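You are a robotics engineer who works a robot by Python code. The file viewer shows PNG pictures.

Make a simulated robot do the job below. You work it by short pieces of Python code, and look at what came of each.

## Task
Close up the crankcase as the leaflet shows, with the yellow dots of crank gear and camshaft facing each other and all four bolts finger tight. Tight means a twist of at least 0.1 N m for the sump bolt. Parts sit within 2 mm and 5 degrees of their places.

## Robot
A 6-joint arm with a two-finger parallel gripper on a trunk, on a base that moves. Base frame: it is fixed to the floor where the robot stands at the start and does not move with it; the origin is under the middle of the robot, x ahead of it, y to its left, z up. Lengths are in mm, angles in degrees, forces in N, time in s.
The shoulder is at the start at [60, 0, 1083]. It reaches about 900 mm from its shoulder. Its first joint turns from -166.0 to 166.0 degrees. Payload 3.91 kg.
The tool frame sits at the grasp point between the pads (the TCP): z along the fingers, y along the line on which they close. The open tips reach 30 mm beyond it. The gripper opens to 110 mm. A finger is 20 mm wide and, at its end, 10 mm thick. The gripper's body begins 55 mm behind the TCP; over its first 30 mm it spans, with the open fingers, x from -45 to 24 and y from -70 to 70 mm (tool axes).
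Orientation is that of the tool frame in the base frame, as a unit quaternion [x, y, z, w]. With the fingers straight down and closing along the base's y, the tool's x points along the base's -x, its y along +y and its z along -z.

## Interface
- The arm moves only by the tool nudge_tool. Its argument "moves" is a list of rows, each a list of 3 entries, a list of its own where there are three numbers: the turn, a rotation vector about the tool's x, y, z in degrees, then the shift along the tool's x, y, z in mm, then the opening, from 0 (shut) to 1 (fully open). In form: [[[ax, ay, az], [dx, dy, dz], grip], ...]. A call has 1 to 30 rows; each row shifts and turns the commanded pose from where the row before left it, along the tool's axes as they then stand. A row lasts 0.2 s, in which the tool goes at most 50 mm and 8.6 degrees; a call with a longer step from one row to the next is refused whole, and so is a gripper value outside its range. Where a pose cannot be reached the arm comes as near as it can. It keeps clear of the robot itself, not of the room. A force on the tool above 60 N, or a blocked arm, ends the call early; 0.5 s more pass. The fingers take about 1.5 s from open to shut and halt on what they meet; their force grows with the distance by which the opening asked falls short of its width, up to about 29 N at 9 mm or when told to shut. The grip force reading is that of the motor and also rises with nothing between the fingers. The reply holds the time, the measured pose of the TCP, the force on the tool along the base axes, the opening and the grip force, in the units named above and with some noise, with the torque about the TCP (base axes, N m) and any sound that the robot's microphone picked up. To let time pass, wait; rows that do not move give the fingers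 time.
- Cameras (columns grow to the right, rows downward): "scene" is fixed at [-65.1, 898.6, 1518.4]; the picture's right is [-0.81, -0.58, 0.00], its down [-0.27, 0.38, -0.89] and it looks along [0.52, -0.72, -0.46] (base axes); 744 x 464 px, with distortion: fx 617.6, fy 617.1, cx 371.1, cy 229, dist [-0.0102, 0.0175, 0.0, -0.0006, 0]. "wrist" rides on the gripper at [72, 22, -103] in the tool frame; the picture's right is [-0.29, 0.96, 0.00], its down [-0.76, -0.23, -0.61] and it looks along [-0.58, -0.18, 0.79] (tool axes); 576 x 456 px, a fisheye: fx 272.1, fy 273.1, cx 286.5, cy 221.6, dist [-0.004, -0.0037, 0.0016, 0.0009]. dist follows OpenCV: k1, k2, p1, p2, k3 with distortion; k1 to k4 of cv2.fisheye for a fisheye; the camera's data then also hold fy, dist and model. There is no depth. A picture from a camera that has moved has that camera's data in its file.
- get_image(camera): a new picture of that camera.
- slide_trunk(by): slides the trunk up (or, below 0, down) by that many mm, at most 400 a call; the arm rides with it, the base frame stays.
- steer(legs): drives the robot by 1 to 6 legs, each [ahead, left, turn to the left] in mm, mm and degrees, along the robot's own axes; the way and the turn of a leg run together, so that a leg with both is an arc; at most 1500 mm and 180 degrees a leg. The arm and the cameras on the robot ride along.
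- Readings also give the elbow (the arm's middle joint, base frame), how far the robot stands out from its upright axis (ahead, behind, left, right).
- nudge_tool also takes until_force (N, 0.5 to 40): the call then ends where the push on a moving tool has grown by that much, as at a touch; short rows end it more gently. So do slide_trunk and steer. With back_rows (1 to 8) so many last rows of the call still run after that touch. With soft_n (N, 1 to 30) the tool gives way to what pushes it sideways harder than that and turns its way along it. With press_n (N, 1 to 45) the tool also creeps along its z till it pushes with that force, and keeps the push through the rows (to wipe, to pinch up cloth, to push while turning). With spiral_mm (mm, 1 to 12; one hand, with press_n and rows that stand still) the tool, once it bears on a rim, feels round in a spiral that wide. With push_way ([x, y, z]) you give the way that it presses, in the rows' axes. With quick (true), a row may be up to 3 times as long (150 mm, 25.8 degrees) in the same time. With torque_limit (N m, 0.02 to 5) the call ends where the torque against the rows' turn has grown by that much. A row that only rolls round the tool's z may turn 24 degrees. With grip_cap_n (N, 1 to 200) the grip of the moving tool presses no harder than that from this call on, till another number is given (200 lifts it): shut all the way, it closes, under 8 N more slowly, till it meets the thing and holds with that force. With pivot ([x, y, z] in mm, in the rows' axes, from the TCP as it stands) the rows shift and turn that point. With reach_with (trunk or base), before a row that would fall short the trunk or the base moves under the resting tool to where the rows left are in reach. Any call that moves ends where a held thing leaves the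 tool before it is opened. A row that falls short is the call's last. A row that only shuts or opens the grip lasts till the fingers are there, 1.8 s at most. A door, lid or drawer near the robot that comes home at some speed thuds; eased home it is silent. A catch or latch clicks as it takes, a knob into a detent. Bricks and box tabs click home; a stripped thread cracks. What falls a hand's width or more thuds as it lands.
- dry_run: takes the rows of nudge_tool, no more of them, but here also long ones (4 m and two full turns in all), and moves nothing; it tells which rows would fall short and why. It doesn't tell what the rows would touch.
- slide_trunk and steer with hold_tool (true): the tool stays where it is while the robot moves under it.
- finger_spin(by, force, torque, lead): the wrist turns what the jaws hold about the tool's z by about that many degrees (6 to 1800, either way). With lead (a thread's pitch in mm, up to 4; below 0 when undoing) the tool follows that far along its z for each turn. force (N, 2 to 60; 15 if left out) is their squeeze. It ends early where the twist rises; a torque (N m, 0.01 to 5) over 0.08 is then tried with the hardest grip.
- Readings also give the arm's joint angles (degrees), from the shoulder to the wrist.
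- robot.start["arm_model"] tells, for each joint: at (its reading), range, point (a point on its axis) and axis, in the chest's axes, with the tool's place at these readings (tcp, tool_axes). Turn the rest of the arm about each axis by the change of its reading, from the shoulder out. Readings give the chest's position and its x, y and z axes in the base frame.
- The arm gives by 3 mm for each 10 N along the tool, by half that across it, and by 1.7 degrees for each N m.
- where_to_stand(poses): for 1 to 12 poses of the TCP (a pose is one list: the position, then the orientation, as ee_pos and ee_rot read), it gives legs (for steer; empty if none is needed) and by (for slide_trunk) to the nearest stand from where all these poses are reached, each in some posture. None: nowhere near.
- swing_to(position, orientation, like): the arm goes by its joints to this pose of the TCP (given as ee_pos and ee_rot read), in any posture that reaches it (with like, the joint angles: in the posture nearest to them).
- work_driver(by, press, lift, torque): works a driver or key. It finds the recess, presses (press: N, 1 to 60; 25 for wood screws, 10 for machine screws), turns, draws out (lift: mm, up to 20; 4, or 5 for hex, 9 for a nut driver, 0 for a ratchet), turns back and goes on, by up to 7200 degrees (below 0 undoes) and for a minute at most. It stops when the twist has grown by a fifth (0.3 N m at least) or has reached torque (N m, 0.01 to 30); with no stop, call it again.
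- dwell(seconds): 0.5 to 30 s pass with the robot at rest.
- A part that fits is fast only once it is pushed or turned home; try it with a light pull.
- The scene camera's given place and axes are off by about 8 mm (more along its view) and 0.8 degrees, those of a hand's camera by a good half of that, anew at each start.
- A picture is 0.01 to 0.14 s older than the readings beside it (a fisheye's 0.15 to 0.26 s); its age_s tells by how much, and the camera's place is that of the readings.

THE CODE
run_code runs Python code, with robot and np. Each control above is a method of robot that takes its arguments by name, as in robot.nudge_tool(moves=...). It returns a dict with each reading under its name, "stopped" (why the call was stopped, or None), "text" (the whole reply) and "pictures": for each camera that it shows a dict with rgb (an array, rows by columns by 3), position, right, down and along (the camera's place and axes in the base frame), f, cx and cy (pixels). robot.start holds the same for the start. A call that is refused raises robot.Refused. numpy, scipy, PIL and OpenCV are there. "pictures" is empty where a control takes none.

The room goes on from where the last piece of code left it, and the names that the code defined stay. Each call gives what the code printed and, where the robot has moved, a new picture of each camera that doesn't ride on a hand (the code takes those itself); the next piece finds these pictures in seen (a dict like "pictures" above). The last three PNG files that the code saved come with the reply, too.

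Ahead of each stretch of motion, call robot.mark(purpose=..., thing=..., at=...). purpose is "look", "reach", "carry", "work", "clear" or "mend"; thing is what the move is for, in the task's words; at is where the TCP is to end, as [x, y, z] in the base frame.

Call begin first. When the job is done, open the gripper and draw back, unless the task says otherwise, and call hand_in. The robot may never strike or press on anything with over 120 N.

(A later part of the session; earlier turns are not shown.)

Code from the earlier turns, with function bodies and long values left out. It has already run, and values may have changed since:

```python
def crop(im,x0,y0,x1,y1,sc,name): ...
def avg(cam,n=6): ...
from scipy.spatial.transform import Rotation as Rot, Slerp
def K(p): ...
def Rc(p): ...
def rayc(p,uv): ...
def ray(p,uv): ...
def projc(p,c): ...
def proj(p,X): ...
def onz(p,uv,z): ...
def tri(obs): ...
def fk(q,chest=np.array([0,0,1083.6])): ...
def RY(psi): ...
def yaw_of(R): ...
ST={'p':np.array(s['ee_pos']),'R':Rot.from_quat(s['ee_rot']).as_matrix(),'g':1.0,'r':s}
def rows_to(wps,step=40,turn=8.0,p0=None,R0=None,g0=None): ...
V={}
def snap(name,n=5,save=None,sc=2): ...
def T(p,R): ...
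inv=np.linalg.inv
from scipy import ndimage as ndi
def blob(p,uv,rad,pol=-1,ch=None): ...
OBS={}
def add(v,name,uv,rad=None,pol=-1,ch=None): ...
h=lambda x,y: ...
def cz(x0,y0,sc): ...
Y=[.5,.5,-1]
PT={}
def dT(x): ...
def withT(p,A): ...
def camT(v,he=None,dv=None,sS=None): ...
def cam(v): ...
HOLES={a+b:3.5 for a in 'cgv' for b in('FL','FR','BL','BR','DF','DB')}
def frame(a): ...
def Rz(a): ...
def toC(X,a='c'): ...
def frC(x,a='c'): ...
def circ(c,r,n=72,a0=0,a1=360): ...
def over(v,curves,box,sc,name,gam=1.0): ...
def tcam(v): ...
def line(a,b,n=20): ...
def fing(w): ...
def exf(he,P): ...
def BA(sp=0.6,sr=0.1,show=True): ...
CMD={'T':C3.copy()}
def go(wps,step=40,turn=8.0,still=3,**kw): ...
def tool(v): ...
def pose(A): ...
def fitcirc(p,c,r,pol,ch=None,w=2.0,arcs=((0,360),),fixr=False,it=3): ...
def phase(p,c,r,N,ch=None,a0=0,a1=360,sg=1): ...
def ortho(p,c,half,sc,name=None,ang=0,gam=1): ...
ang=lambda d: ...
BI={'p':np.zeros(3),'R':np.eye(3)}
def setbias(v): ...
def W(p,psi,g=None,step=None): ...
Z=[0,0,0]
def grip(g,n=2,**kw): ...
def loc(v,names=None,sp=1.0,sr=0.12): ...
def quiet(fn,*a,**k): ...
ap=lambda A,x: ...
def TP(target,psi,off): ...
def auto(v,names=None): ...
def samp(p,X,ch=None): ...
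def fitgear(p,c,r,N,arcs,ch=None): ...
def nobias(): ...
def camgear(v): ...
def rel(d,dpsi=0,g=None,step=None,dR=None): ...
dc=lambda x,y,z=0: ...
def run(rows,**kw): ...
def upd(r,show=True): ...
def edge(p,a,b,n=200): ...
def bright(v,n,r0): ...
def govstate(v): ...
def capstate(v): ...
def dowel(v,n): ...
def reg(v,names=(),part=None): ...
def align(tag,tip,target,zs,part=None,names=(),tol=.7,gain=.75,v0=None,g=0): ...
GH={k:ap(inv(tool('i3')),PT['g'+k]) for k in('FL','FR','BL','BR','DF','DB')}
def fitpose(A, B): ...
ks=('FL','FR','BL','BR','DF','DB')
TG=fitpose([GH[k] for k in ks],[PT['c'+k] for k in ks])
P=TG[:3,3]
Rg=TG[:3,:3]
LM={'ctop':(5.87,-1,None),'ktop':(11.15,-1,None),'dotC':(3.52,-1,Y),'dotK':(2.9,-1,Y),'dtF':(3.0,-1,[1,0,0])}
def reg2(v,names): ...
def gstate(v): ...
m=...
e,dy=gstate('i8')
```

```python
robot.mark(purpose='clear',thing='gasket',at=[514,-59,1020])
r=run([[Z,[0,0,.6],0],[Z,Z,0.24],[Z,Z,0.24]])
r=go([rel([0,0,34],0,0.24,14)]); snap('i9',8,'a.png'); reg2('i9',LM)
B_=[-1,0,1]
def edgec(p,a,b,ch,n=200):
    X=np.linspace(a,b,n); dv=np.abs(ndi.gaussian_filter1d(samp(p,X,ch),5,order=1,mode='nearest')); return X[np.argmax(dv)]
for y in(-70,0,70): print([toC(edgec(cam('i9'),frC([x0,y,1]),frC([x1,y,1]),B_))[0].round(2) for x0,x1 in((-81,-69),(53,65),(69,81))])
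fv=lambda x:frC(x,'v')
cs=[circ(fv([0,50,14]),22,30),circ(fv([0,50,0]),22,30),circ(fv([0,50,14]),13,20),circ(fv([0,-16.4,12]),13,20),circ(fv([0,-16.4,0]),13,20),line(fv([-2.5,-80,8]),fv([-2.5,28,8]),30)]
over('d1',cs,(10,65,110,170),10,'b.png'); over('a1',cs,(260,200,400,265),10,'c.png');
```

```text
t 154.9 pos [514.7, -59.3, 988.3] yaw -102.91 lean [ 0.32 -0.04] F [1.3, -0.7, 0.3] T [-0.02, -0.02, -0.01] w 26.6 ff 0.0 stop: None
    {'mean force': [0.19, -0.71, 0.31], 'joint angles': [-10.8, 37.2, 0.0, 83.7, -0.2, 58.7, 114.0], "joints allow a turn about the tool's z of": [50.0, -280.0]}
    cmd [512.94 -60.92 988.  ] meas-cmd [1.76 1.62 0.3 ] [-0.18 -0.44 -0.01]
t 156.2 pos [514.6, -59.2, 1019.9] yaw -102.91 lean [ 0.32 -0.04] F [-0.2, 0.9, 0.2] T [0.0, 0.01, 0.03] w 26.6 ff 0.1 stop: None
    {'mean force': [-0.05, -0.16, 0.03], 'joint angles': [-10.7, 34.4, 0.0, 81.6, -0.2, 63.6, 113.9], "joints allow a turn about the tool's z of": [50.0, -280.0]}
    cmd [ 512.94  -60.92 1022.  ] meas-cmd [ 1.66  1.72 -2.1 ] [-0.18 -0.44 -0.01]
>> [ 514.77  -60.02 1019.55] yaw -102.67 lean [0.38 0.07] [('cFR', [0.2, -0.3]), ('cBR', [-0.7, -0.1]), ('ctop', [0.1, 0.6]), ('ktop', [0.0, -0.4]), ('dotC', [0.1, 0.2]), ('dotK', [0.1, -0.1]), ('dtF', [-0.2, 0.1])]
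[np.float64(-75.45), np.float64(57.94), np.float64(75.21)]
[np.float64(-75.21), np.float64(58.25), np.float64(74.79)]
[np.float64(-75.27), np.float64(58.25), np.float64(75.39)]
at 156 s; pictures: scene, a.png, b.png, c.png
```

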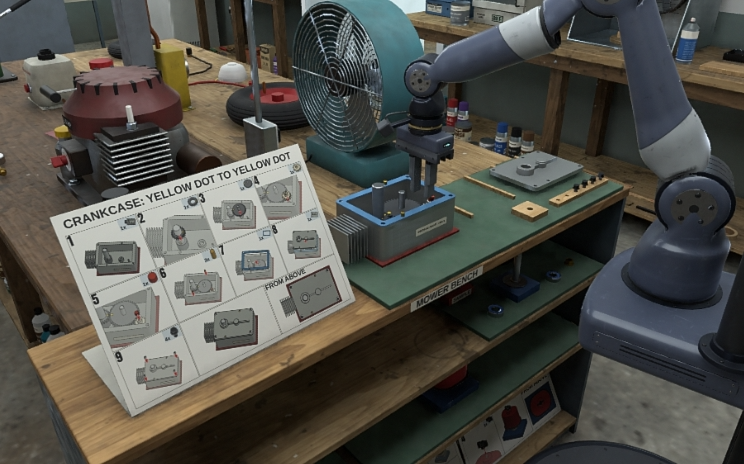

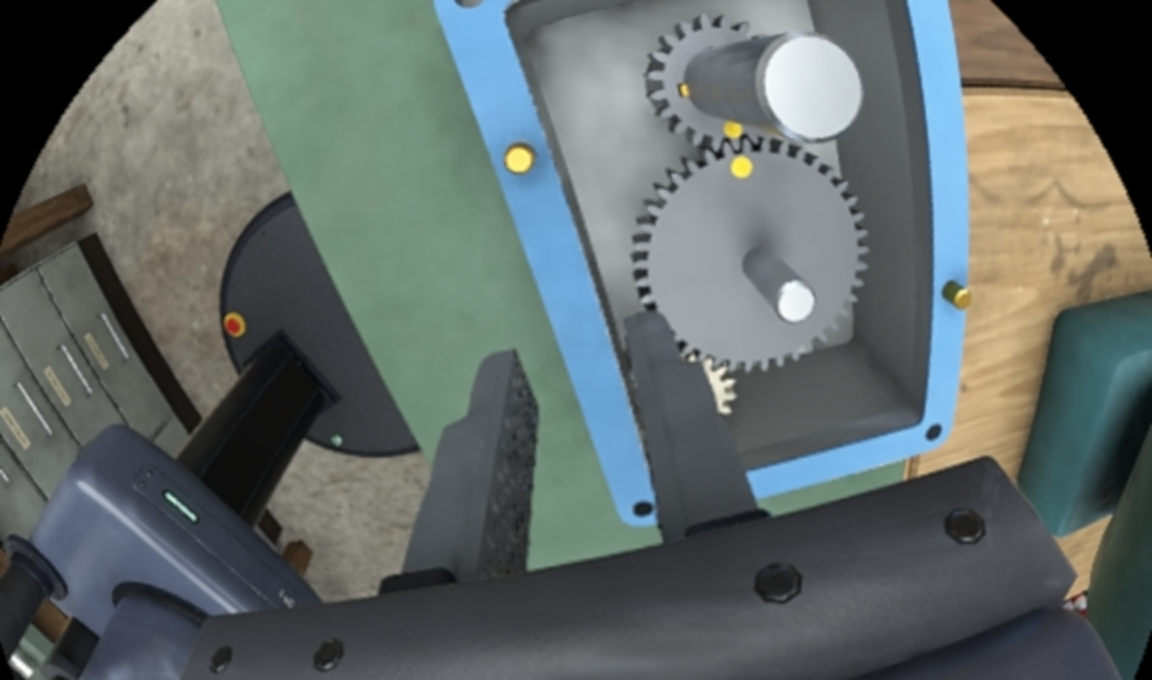

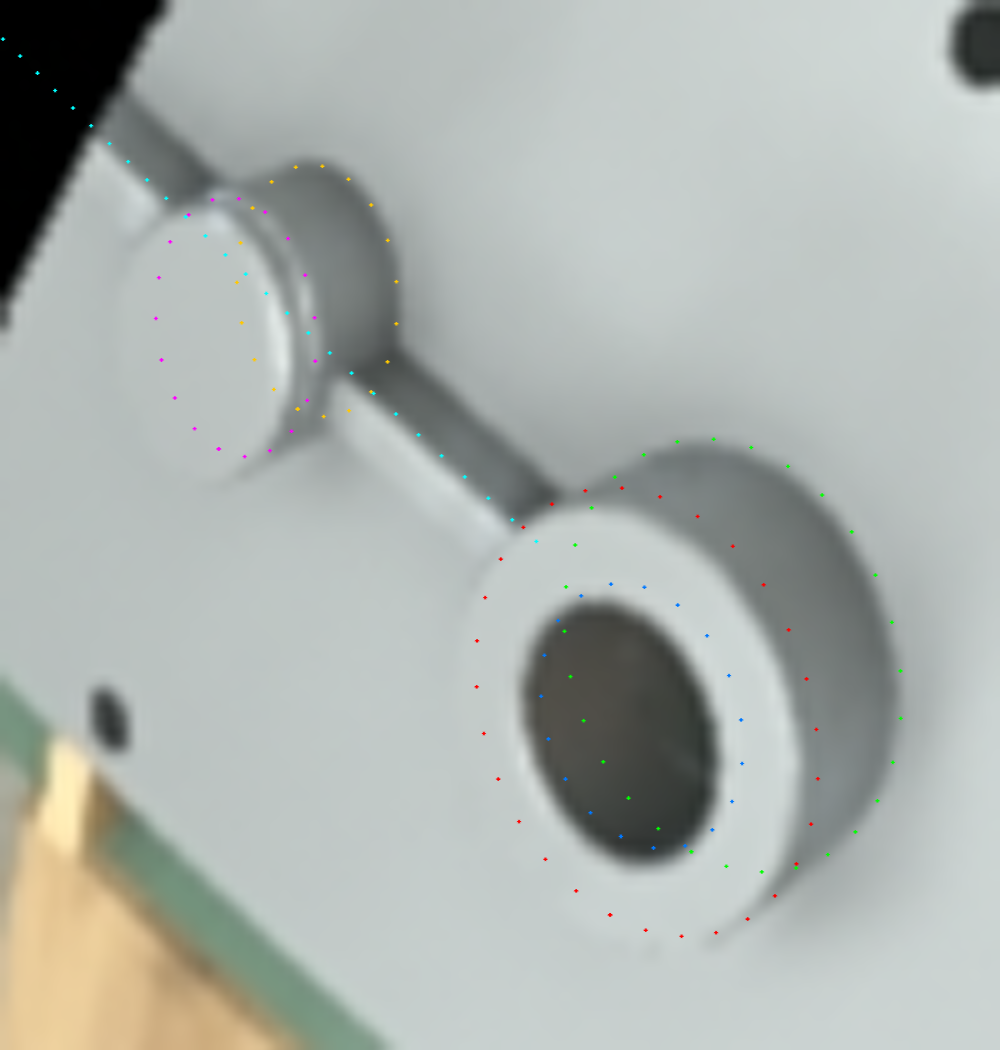

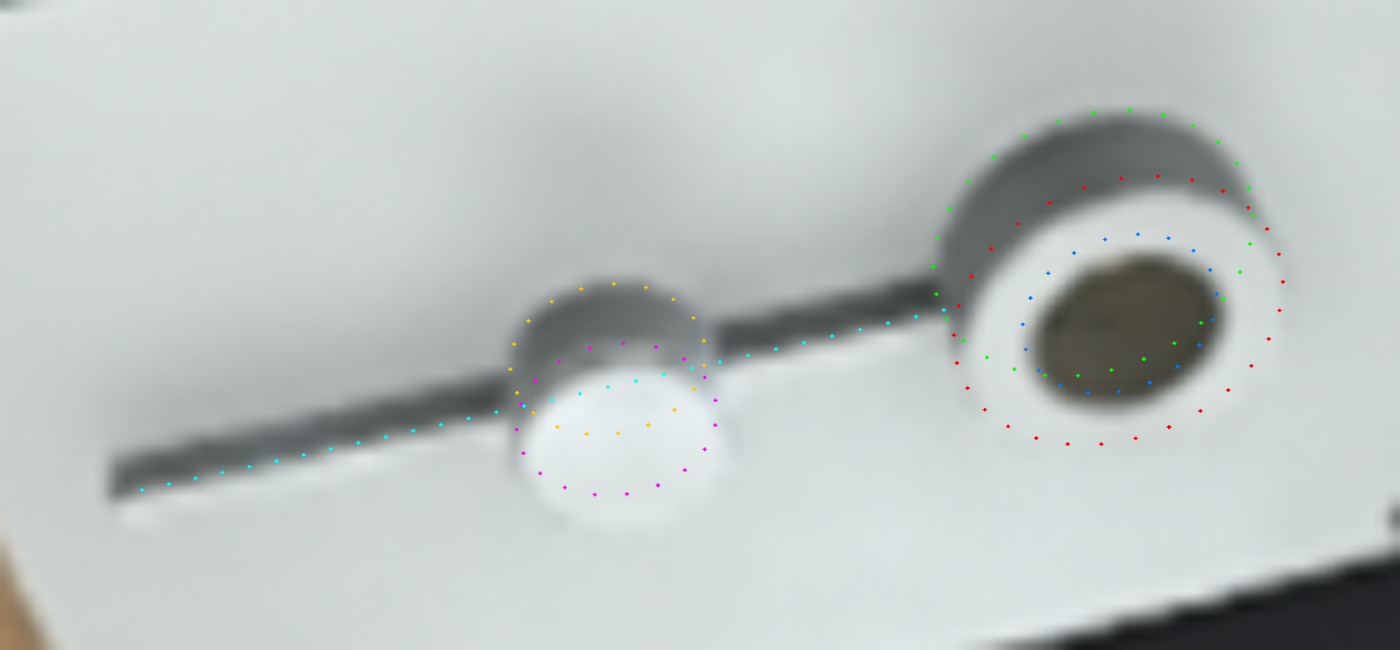

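```python
vc,va=frame('v'); print(vc,va); psi=va-90
Pv=frC([0.35,8,32.3],'v'); BI['p']=np.array([2.5,-1,-.5]); BI['R']=Rot.from_rotvec(np.radians([-.35,-.4,.2])).as_matrix()
print(robot.dry_run(moves=rows_to([W(Pv+[0,0,80],psi),W(Pv,psi)],1000,90,CMD['T'][:3,3],CMD['T'][:3,:3]))['text'])
robot.mark(purpose='reach',thing='crankcase cover',at=Pv.tolist())
r=go([W([480,-440,1010],psi,0.2),W(Pv+[2,8,45],psi,0.2,30),W(Pv+[0,0,26],psi,0.2,10)])
for k in('FL','FR','BL','BR'): HOLES['v'+k]=4.2
for k in('DF','DB'): HOLES['v'+k]=3.9
snap('j1',8,'a.png'); reg('j1'); print(toC(tool('j1')[:3,3],'v'))
```

```text
[ 466.11 -546.15  889.81] -13.183133783761972
every row is in reach
t 160.3 pos [467.3, -536.6, 948.7] yaw -103.40 lean [0.5 0.1] F [0.7, -0.3, 1.2] T [-0.03, -0.03, 0.01] w 22.1 ff 0.1 stop: None
    {'mean force': [-0.3, -0.25, -0.18], 'joint angles': [43.2, 53.8, 0.0, 60.8, 0.4, 65.2, 60.2], "joints allow a turn about the tool's z of": [110.0, -230.0]}
    cmd [ 465.78 -537.44  948.61] meas-cmd [1.52 0.84 0.09] [-0.25 -0.9  -0.01]
j1 ['vFL r4.28 d[ 0.1 -0. ]', 'vDF r3.94 d[0.1 0.1]', 'vDB r3.91 d[-0. -0.]', 'r1 r4.22 d[-0.3 -0.1]']
dv [-0.73 -0.73  0.36  0.05  0.08  0.11] rms 0.17
>> [ 469.13 -536.85  948.16] yaw -103.32 lean [0.5  0.17]
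[ 0.82  9.74 58.34]
at 160 s; pictures: scene, a.png
```

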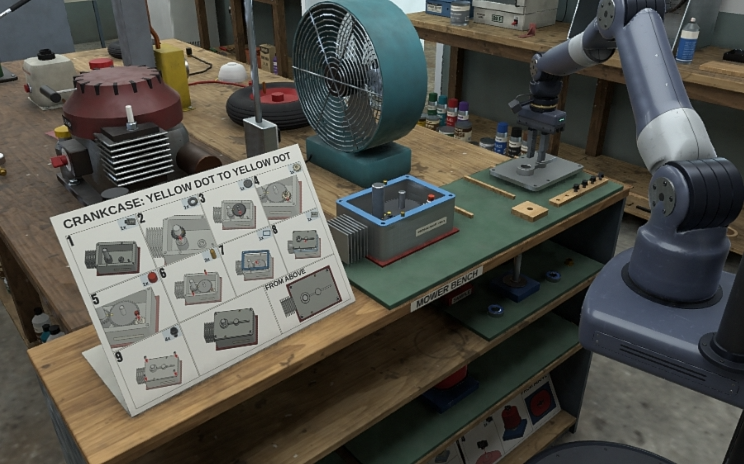

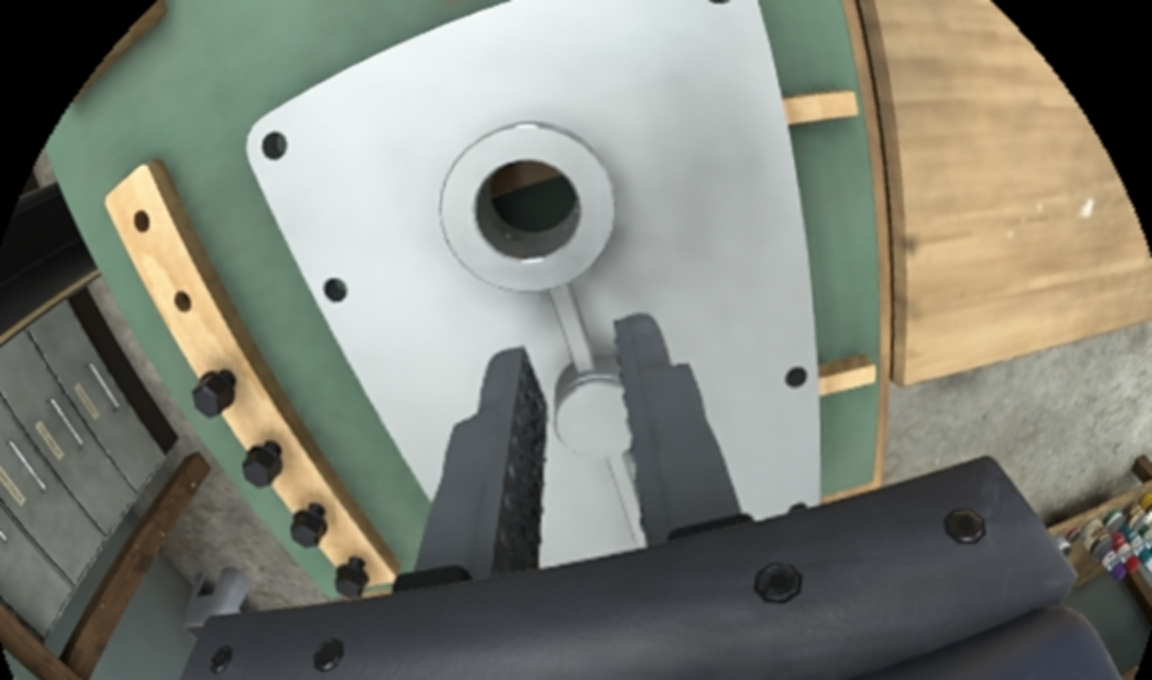

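```python
ob=[]
for v in('j1','d1','a1'):
    c_,r_,e_=fitcirc(cam(v),frC([0,50,17.5],'v'),12.8,1,w=2); ob.append((cam(v),proj(cam(v),c_)[0])); print(toC(c_,'v'),r_,e_)
PT['vK'],e=tri(ob); print(toC(PT['vK'],'v'),e); HOLES['vK']=12.9
d=frC([.35,8.0,32.4],'v')-tool('j1')[:3,3]; d[:2]*=.8
r=go([rel(d*[1,1,.3],.1,0.18,4,dR=[-.15,.42,0]),rel(d,.1,0.18,4,dR=[-.15,.42,0])],until_force=4)
snap('j2',5); reg('j2'); o=toC(ap(tool('j2'),[0,-.35,31.3]),'v'); print(o)
crop(V['j2']['rgb'],210,110,370,260,7,'a.png')
```

```text
[-0.   50.32 17.5 ] 12.955108520123519 0.05014259160284773
[-0.05 50.16 17.5 ] 12.678890920464466 0.13093042803298793
[ 0.23 50.06 17.5 ] 12.487330083082005 0.17313630475251116
[ 0.04 50.17 17.52] [array([0.17, 0.26]), array([-0.04,  0.09]), array([ 0.08, -0.12])]
t 162.5 pos [468.3, -538.9, 924.7] yaw -103.40 lean [-0.02 -0.16] F [-0.4, -0.1, -0.2] T [-0.02, 0.0, 0.0] w 18.6 ff 0.2 stop: None
    {'mean force': [0.12, -0.07, -0.06], 'joint angles': [43.2, 56.2, 0.0, 61.2, -0.2, 62.7, 60.4], "joints allow a turn about the tool's z of": [110.0, -230.0]}
    cmd [ 465.09 -538.71  922.67] meas-cmd [ 3.21 -0.19  2.03] [-0.36 -0.8  -0.11]
j2 ['vFL r4.36 d[ 0.1 -0.1]', 'vDF r3.95 d[ 0.2 -0.1]', 'vDB r4.00 d[-0.1 -0.4]', 'r1 r4.27 d[-0.6  0.3]', 'vK r12.49 d[0.4 0.2]']
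dv [-0.33 -0.1   0.84  0.48  0.07  0.05] rms 0.44
>> [ 468.63 -539.05  923.  ] yaw -103.40 lean [0.32 0.28]
[0.62 7.68 1.88]
at 163 s; pictures: scene, a.png
```

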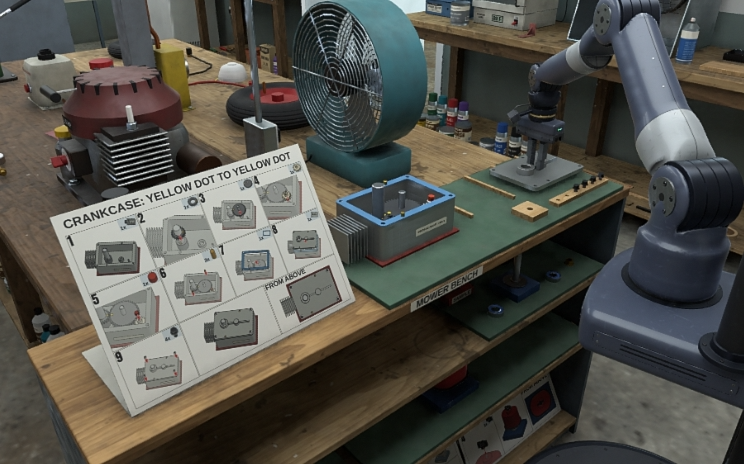

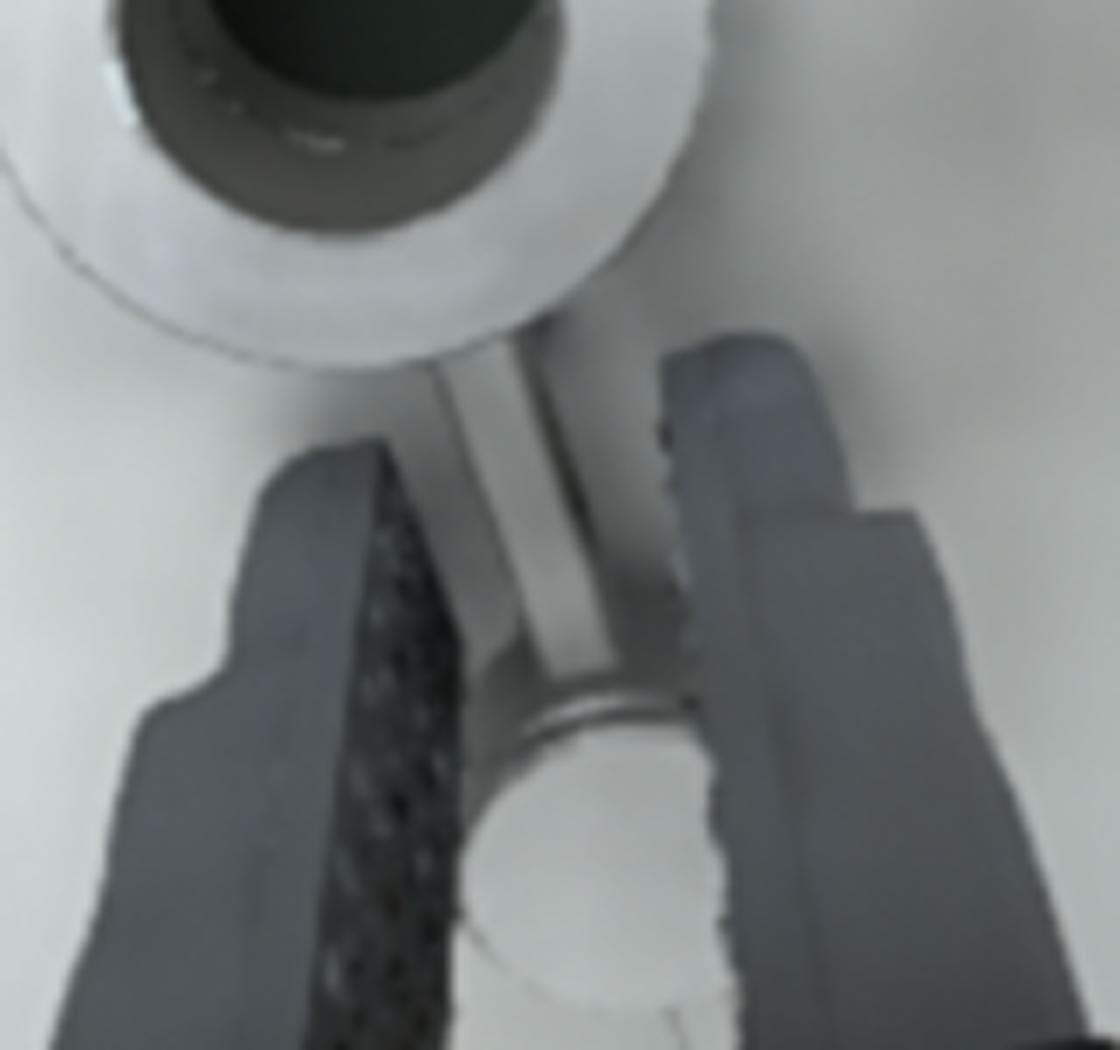

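```python
HOLES.pop('vK'); HOLES.pop('r1')
for k in [k for k in OBS if k[1]=='vK' or (k[1]=='r1' and k[0][0]=='j')]: OBS.pop(k)
reg('j2'); o=toC(ap(tool('j2'),[0,-.35,31.3]),'v'); print(o)
r=run([[Z,[0,-.3,max(0,o[2]-.9)],0.18],[Z,Z,0.0],[Z,Z,0.0],[Z,Z,0.0],[Z,Z,0.0]]); snap('j3',8); reg('j3'); print(toC(ap(tool('j3'),[0,-.35,31.3]),'v'))
VH={k:ap(inv(tool('j3')),PT['v'+k]) for k in ks}; VH['K']=ap(inv(tool('j3')),frC([0,50,-10],'v')); print(VH)
assert 2.5<r['gripper_width']<6
robot.mark(purpose='carry',thing='crankcase cover',at=frC([0,8,43]).tolist())
r=go([rel([0,0,12],0,0,3),rel([0,0,20],0,0,4)],still=4); snap('j4',6,'a.png')
def inhand(v): return {k:np.round(fitcirc(tcam(v),VH[k],HOLES.get('v'+k,4),1,w=1.8)[0]-VH[k],2)[:2] for k in('FL','DF','DB')}
print(inhand('j3'),inhand('j4'))
```

```text
j2 ['vFL r4.35 d[ 0. -0.]', 'vDF r3.97 d[-0.  0.]', 'vDB r4.01 d[ 0. -0.]']
dv [-0.09 -1.21  0.5   0.07 -0.01 -0.14] rms 0.04
>> [ 468.92 -538.72  923.08] yaw -103.30 lean [-0.04  0.02]
[0.66 7.89 1.96]
t 164.0 pos [467.8, -538.4, 922.6] yaw -103.07 lean [-0.09 -0.07] F [-1.1, 0.4, -0.2] T [0.01, -0.02, -0.05] w 5.8 ff 28.7 stop: None
    {'mean force': [-0.27, 0.42, 0.42], 'joint angles': [43.2, 56.3, 0.0, 61.3, -0.2, 62.5, 60.2], "joints allow a turn about the tool's z of": [110.0, -230.0]}
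    cmd [ 464.79 -538.64  921.61] meas-cmd [3.01 0.24 0.99] [-0.27 -0.73  0.21]
j3 ['vFL r4.33 d[ 0. -0.]', 'vDF r3.98 d[-0.1 -0. ]', 'vDB r3.92 d[0. 0.]']
dv [-0.7  -0.76 -0.41  0.07 -0.02  0.05] rms 0.06
>> [ 468.15 -538.33  921.23] yaw -103.12 lean [-0.16  0.04]
[-0.24  8.08  0.12]
{'FL': array([ 87.  , -64.89,  31.62]), 'FR': array([-102.85,  -65.11,   31.65]), 'BL': array([86.77, 64.75, 31.17]), 'BR': array([-103.24,   64.76,   31.24]), 'DF': array([ 37.13, -66.94,  31.62]), 'DB': array([-38.  ,  66.73,  31.25]), 'K': array([41.92, -0.04, 41.42])}
t 166.7 pos [467.4, -538.1, 942.3] yaw -103.07 lean [-0.16  0.02] F [-0.6, -0.6, -8.4] T [0.08, -0.01, 0.0] w 5.8 ff 28.8 stop: None
    {'mean force': [-0.19, 0.1, -8.64], 'joint angles': [43.2, 54.4, 0.0, 61.0, -0.1, 64.8, 60.1], "joints allow a turn about the tool's z of": [110.0, -230.0]}
    cmd [ 464.79 -538.64  941.61] meas-cmd [2.61 0.54 0.69] [-0.18 -0.66  0.21]
{'FL': array([-0.01,  0.05]), 'DF': array([-0.02, -0.07]), 'DB': array([0.03, 0.02])} {'FL': array([-0.07, -0.07]), 'DF': array([-0.06, -0.12]), 'DB': array([0.17, 0.02])}
at 167 s; pictures: scene, a.png
```

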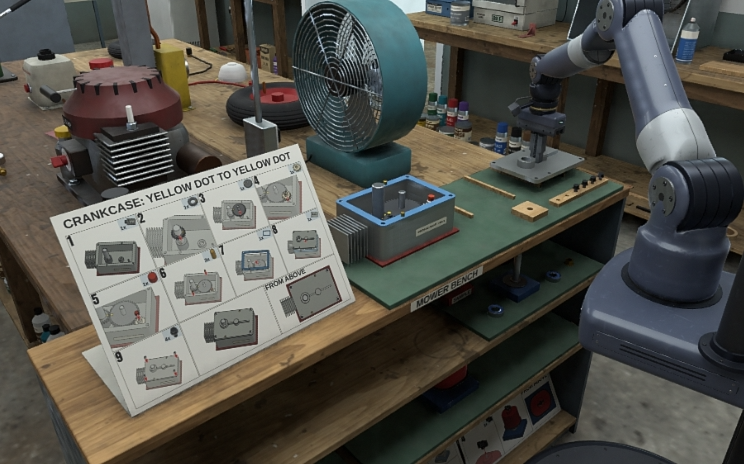

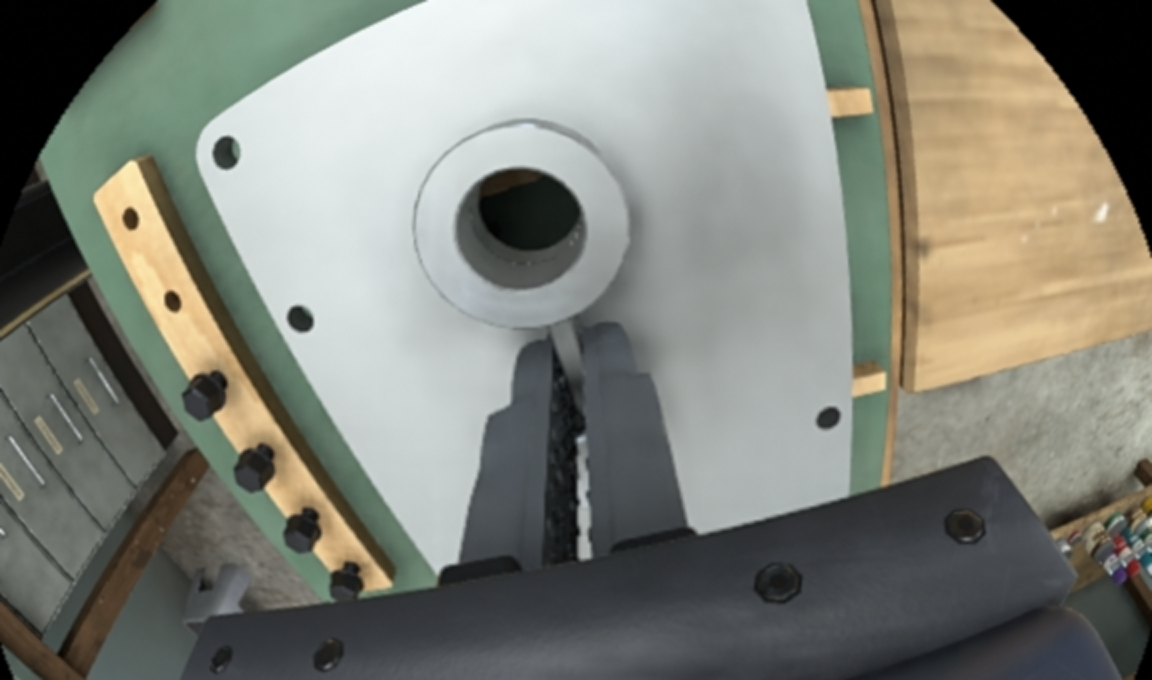

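```python
from scipy.interpolate import PchipInterpolator
def flow(wps,vmax=40,acc=9,vend=6,still=3,**kw):
    P=np.array([CMD['T'][:3,3]]+[w[0] for w in wps]); Rs=[CMD['T'][:3,:3]]+[w[1] for w in wps]; G=[ST['g']]+[w[2] for w in wps]
    u=np.r_[0,np.cumsum(np.linalg.norm(np.diff(P,axis=0),axis=1))]; sp=PchipInterpolator(u,P); sl=Slerp(u,Rot.from_matrix(Rs)); L=u[-1]
    ss=[0.]
    while ss[-1]<L:
        x=ss[-1]; v=min(vmax,np.sqrt(acc**2+2*acc*x),max(vend,np.sqrt(2*acc*(L-x)+acc**2)-acc))
        while v>1 and (np.degrees((sl(x).inv()*sl(min(L,x+v))).magnitude())>8.0 or np.linalg.norm(sp(min(L,x+v))-sp(x))>47): v*=.95
        ss.append(min(L,x+v))
    pts=[(sp(x),sl(x).as_matrix(),G[min(len(G)-1,int(np.searchsorted(u,x)))],100) for x in ss[1:]]
    assert len(pts)+still<=30,len(pts)
    return go(pts,turn=8.5,still=still,**kw)
TV=fitpose([VH[k] for k in ks],[PT['c'+k]+[0,0,11] for k in ks]); print(pose(TV),toC(ap(TV,VH['K'])))
P=TV[:3,3]; Rv=TV[:3,:3]; BI['p']=np.array([1.5,1.2,0]); BI['R']=Rot.from_rotvec(np.radians([-.25,-.45,.15])).as_matrix()
for k in ks: HOLES.pop('v'+k)
r=flow([W([475,-505,1010],Rv,0),W([515,-345,1078],Rv,0),W(P+[-3,-12,78],Rv,0),W(P+[0,0,58],Rv,0)],vmax=30,acc=6)
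snap('j5',8,'a.png'); print(inhand('j5'))
```

```text
[583.19 -59.93 997.56] yaw -102.66 lean [-0.23  0.02] [-0.03 49.9   0.97]
t 172.8 pos [581.9, -58.9, 1053.8] yaw -102.66 lean [-0.3  0.2] F [0.9, -0.6, -9.0] T [0.06, 0.0, -0.01] w 5.8 ff 29.1 stop: None
    {'mean force': [-0.1, 0.07, -8.87], 'joint angles': [-9.2, 41.7, 0.0, 62.8, 0.2, 75.6, 112.0], "joints allow a turn about the tool's z of": [60.0, -280.0]}
    cmd [ 581.69  -61.13 1055.56] meas-cmd [ 0.21  2.23 -1.76] [-0.07 -0.38  0.15]
{'FL': array([-0.07, -0.19]), 'DF': array([-0.13, -0.2 ]), 'DB': array([0.3 , 0.01])}
at 173 s; pictures: scene, a.png
```

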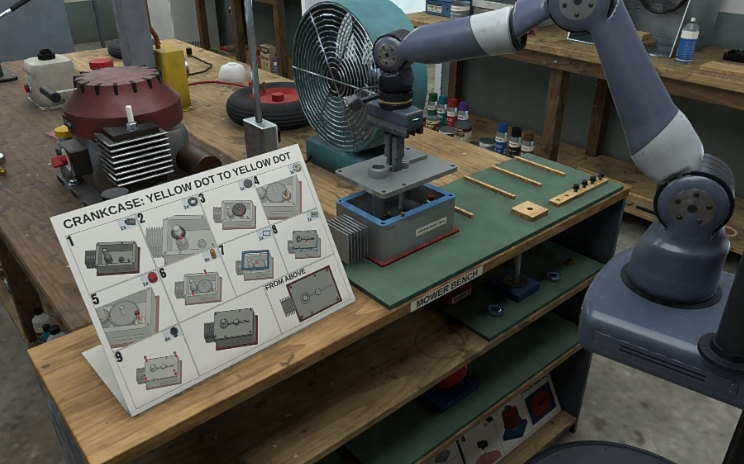

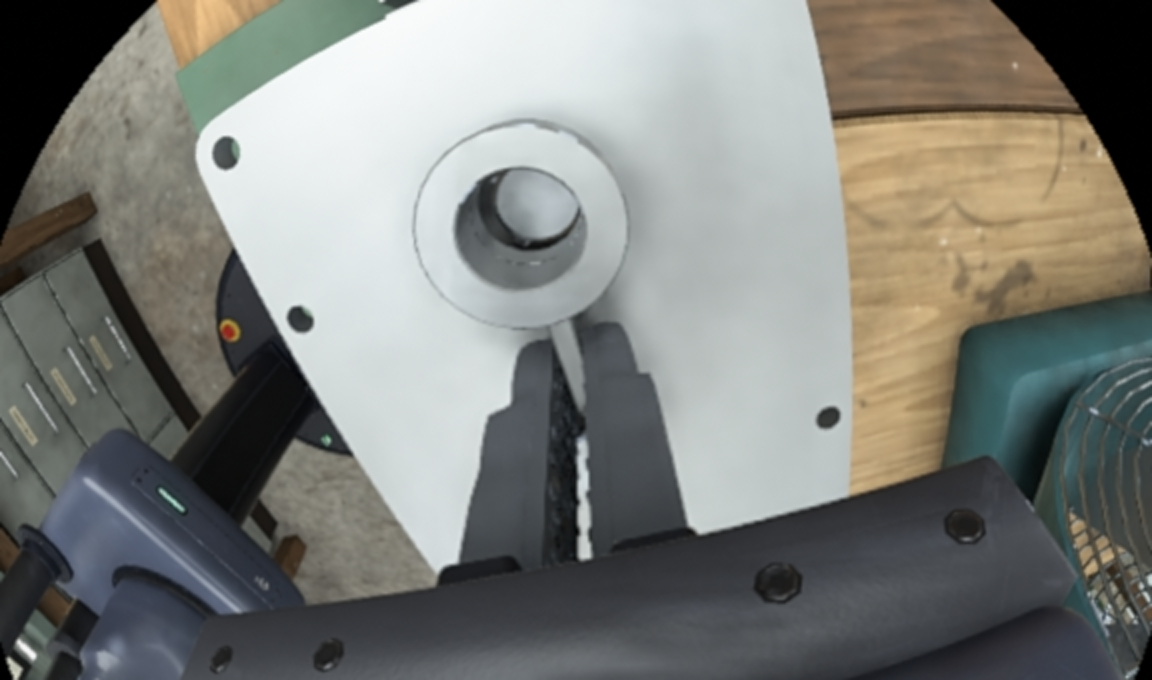

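```python
def vstate(v,save=None):
    for it in range(2):
        p=cam(v); az=ang(p['position']-PT['ktop'])
        c_,r_,e_=fitcirc(p,PT['ktop'],11.15,-1,None,w=2.5 if it==0 else 1,arcs=((az+75,az+285),),fixr=True); OBS[(v,'ktop')]=proj(p,c_)[0]; quiet(loc,v,['none'])
    e=ap(tool(v),VH['K'])-PT['ktop']; Tt=tool(v); dy=ang(ap(Tt,VH['DB'])-ap(Tt,VH['DF']))-ang(PT['cDB']-PT['cDF'])
    print('>> fit %.2f'%e_,pose(Tt),'bore-shaft',e,'yaw err %.2f'%dy,'top z',[round(float(toC(ap(Tt,VH[k]))[2]),1) for k in ks[:4]],inhand(v))
    if save: over(v,[circ(PT['ktop'],11.15,30),circ(ap(Tt,VH['K']),12.9,30),circ(ap(Tt,VH['K']-[0,0,27.5]),12.9,30)],(215,65,310,160),10,save)
    return e,dy
e,dy=vstate('j5','a.png')
```

```text
>> fit 0.08 [ 582.84  -58.17 1055.2 ] yaw -102.63 lean [-0.23  0.29] bore-shaft [-0.37  1.91 11.71] yaw err -0.00 top z [69.1, 68.3, 68.9, 68.1] {'FL': array([-0.07, -0.19]), 'DF': array([-0.13, -0.2 ]), 'DB': array([0.3 , 0.01])}
at 173 s; pictures: a.png
```

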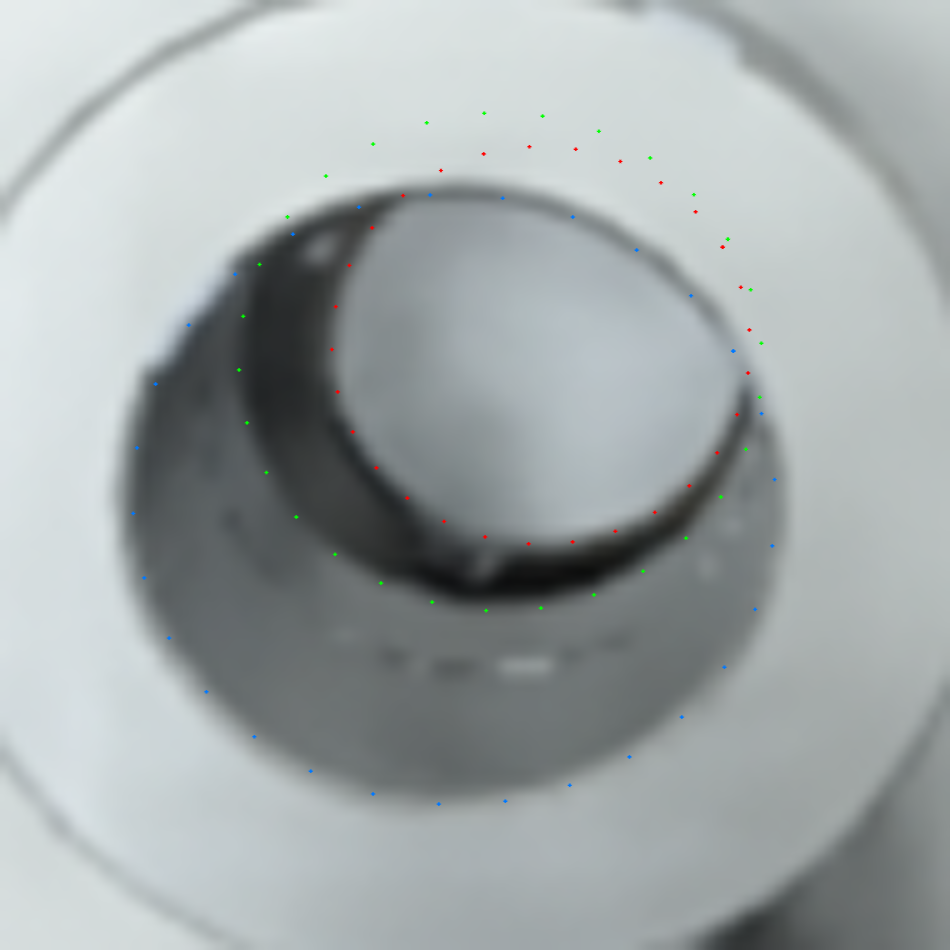

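```python
r=go([rel([-e[0]*.75,-e[1]*.7,4.5-e[2]],0,0,3,dR=[-.2,0,0])]); snap('j6',5); e,dy=vstate('j6')
if np.hypot(*e[:2])>.7:
    r=go([rel([-e[0]*.7,-e[1]*.7,2.8-e[2]],0,0,3)]); snap('j7',5); e,dy=vstate('j7')
```

```text
t 174.1 pos [581.5, -61.2, 1048.5] yaw -102.66 lean [-0.11 -0.23] F [-0.3, -0.8, -8.8] T [0.07, -0.01, 0.01] w 5.8 ff 28.8 stop: None
    {'mean force': [0.06, 0.2, -8.73], 'joint angles': [-9.3, 41.9, 0.0, 63.8, -0.2, 74.3, 112.1], "joints allow a turn about the tool's z of": [60.0, -280.0]}
    cmd [ 581.97  -62.47 1048.35] meas-cmd [-0.47  1.27  0.15] [-0.3  -0.57  0.15]
>> fit 0.03 [ 581.94  -60.71 1048.21] yaw -102.54 lean [ 0.06 -0.1 ] bore-shaft [-1.13 -0.89  4.49] yaw err 0.09 top z [61.2, 61.5, 61.8, 62.1] {'FL': array([-0.07, -0.2 ]), 'DF': array([-0.14, -0.21]), 'DB': array([ 0.3 , -0.03])}
t 175.2 pos [582.9, -59.0, 1046.5] yaw -102.66 lean [-0.11 -0.23] F [-0.1, 0.7, -7.7] T [0.04, -0.05, -0.02] w 5.8 ff 28.6 stop: None
    {'mean force': [0.28, -0.14, -8.7], 'joint angles': [-9.4, 42.3, 0.0, 63.5, -0.2, 74.1, 112.2], "joints allow a turn about the tool's z of": [60.0, -280.0]}
    cmd [ 582.76  -61.85 1046.66] meas-cmd [ 0.14  2.85 -0.16] [-0.3  -0.57  0.15]
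>> fit 0.07 [ 582.74  -60.05 1045.29] yaw -102.59 lean [ 0.   -0.24] bore-shaft [-0.34 -0.34  1.46] yaw err 0.04 top z [58.1, 58.9, 58.7, 59.4] {'FL': array([-0.07, -0.2 ]), 'DF': array([-0.14, -0.22]), 'DB': array([ 0.29, -0.03])}
at 175 s; pictures: scene
```

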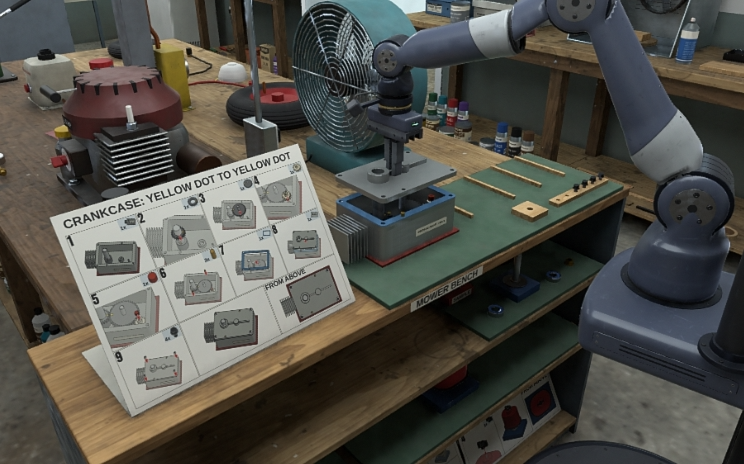

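```python
r=go([rel([.2,.2,-6],0,0,1.5),rel([.2,.2,-33],0,0,3)],until_force=6)
def vstate2(v,save=None):
    for it in range(2):
        p=cam(v); c_,r_,e_=fitcirc(p,PT['ktop'],11.15,-1,None,w=2.0 if it==0 else 1,fixr=True); OBS[(v,'ktop')]=proj(p,c_)[0]; quiet(loc,v,['none'])
    Tt=tool(v); dy=ang(ap(Tt,VH['DB'])-ap(Tt,VH['DF']))-ang(PT['cDB']-PT['cDF'])
    print('>> fit %.2f'%e_,pose(Tt),'bore',toC(ap(Tt,VH['K'])),'yaw err %.2f'%dy,[ap(Tt,VH[k])-PT['c'+k] for k in('DF','DB')],inhand(v))
snap('j8',6,'a.png'); vstate2('j8')
```

```text
t 178.8 pos [581.5, -59.8, 1013.7] yaw -102.50 lean [-0.11 -0.23] F [-1.4, 2.6, -8.7] T [0.11, 0.02, 0.08] w 5.8 ff 28.9 stop: None
    {'mean force': [-1.14, 1.87, -8.37], 'joint angles': [-9.2, 44.4, 0.0, 65.8, -0.1, 69.8, 111.9], "joints allow a turn about the tool's z of": [60.0, -280.0]}
    cmd [ 582.96  -61.65 1013.66] meas-cmd [-1.46  1.85  0.04] [-0.3  -0.58  0.31]
>> fit 0.04 [ 583.84  -60.05 1014.33] yaw -102.43 lean [-0.06 -0.14] bore [ 0.61 49.85 17.66] yaw err 0.20 [array([ 0.7 , -0.3 , 27.44]), array([ 0.91,  0.23, 28.1 ])] {'FL': array([-0.1 , -0.33]), 'DF': array([-0.16, -0.26]), 'DB': array([ 0.44, -0.03])}
at 179 s; pictures: scene, a.png
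```

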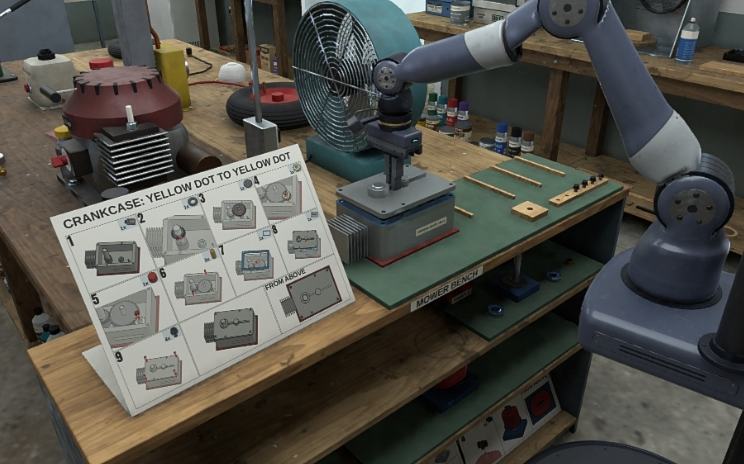

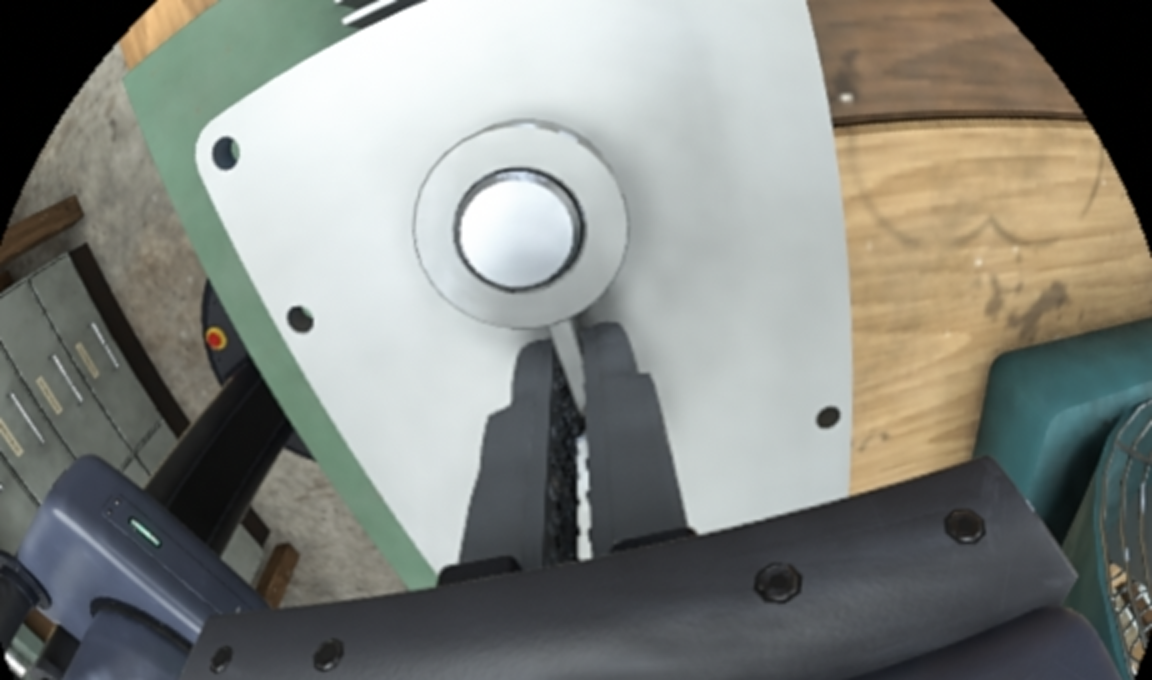

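```python
r=go([rel([-.55,.4,-3],-.38,0,1.5,dR=[.08,0,0]),rel([-.55,.4,-24],-.38,0,1.5,dR=[.08,0,0])],until_force=11)
snap('j9',6,'a.png'); vstate2('j9')
```

```text
t 182.4 pos [582.8, -60.2, 998.4] yaw -103.07 lean [-0.02 -0.16] F [-1.4, 0.0, -5.8] T [0.02, -0.06, 0.03] w 5.8 ff 28.9 stop: stopped in row 15: the force on the tool changed by as much as was asked; the commanded pose now lies on the row's line, as far along as the tool got
    {'joint angles': [-9.3, 45.5, 0.0, 66.8, -0.1, 67.7, 112.6], "joints allow a turn about the tool's z of": [60.0, -280.0]}
    cmd [582.41 -61.25 998.4 ] meas-cmd [0.39 1.05 0.  ] [-0.31 -0.66  0.12]
>> fit 0.10 [583.11 -59.98 998.31] yaw -102.98 lean [-0.05 -0.06] bore [ 0.28 49.82  1.69] yaw err -0.36 [array([ 0.47,  0.37, 11.48]), array([-0.32, -0.2 , 12.02])] {'FL': array([-0.05, -0.33]), 'DF': array([-0.08, -0.08]), 'DB': array([ 0.62, -0.09])}
at 182 s; pictures: scene, a.png
```

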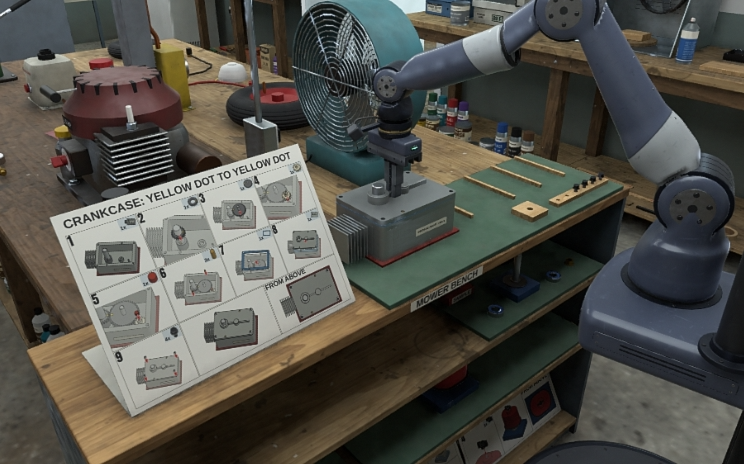

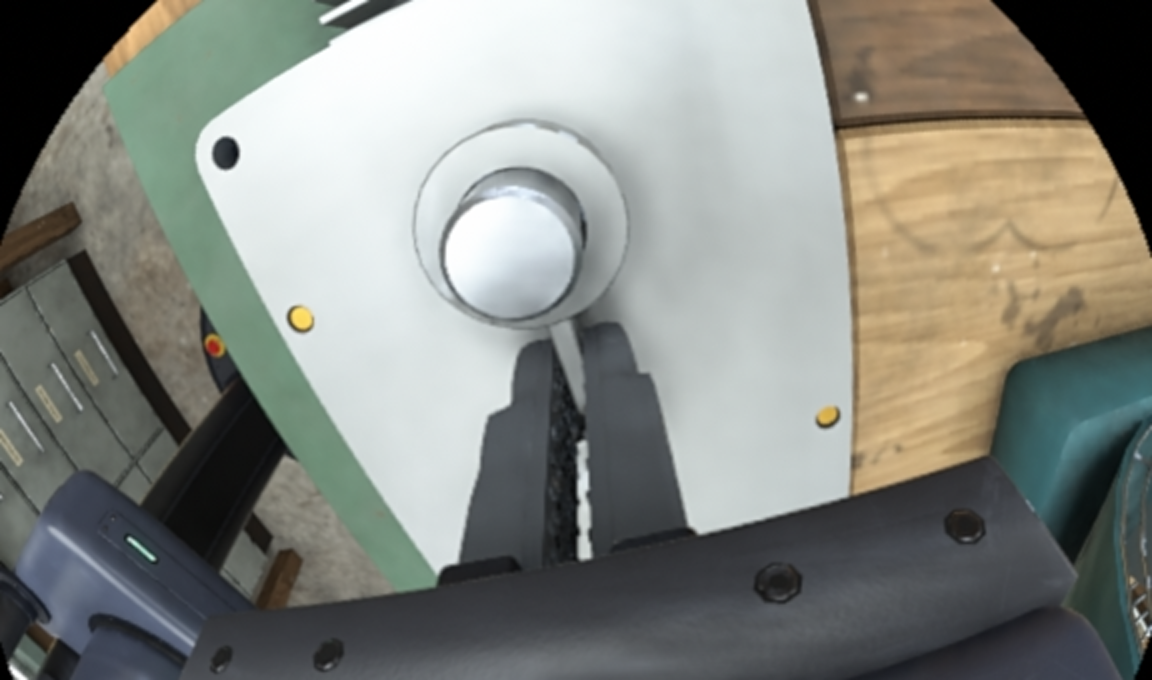

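```python
robot.mark(purpose='work',thing='crankcase cover',at=[583,-60,997])
r=run([[Z,[0,0,3],0]]*4+[[Z,Z,0]]*3); snap('j10',4); vstate2('j10')
robot.mark(purpose='clear',thing='crankcase cover',at=[583,-60,1045])
r=run([[Z,[0,0,-5],0],[Z,[0,0,-5],0],[Z,Z,0.2]])
over('j4',[],(80,175,195,305),9,'a.png',.55)
over('h2',[],(75,165,235,265),9,'b.png',.55)
S3=withT(avg('scene',10),camT('S')); crop(S3['rgb'],330,165,465,255,10,'c.png')
```

```text
t 183.8 pos [582.8, -60.2, 998.3] yaw -103.07 lean [ 0.14 -0.18] F [-2.9, 0.0, 19.2] T [-0.04, 0.15, 0.02] w 5.8 ff 28.6 stop: None
    {'mean force': [-3.2, -0.34, 19.14], 'joint angles': [-9.3, 45.7, 0.0, 66.6, -0.2, 67.6, 112.7], "joints allow a turn about the tool's z of": [60.0, -280.0]}
    cmd [582.27 -61.22 986.4 ] meas-cmd [ 0.53  1.02 11.9 ] [-0.33 -0.82  0.12]
>> fit 0.13 [582.95 -60.09 997.94] yaw -103.01 lean [ 0.26 -0.14] bore [ 0.41 49.66  1.31] yaw err -0.39 [array([ 0.51,  0.24, 10.73]), array([-0.33, -0.39, 12.03])] {'FL': array([-0.01, -0.51]), 'DF': array([-0.19, -0.31]), 'DB': array([ 0.72, -0.19])}
t 184.7 pos [584.7, -59.8, 998.5] yaw -103.24 lean [ 0.39 -0.13] F [3.4, -0.9, 3.9] T [0.01, -0.03, -0.01] w 20.9 ff 0.0 stop: None
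    {'joint angles': [-9.3, 45.6, 0.0, 66.6, -0.2, 67.5, 112.7], "joints allow a turn about the tool's z of": [60.0, -280.0]}
    cmd [582.39 -61.24 996.4 ] meas-cmd [2.31 1.44 2.1 ] [-0.28 -1.08 -0.04]
at 185 s; pictures: scene, a.png, b.png, c.png
```

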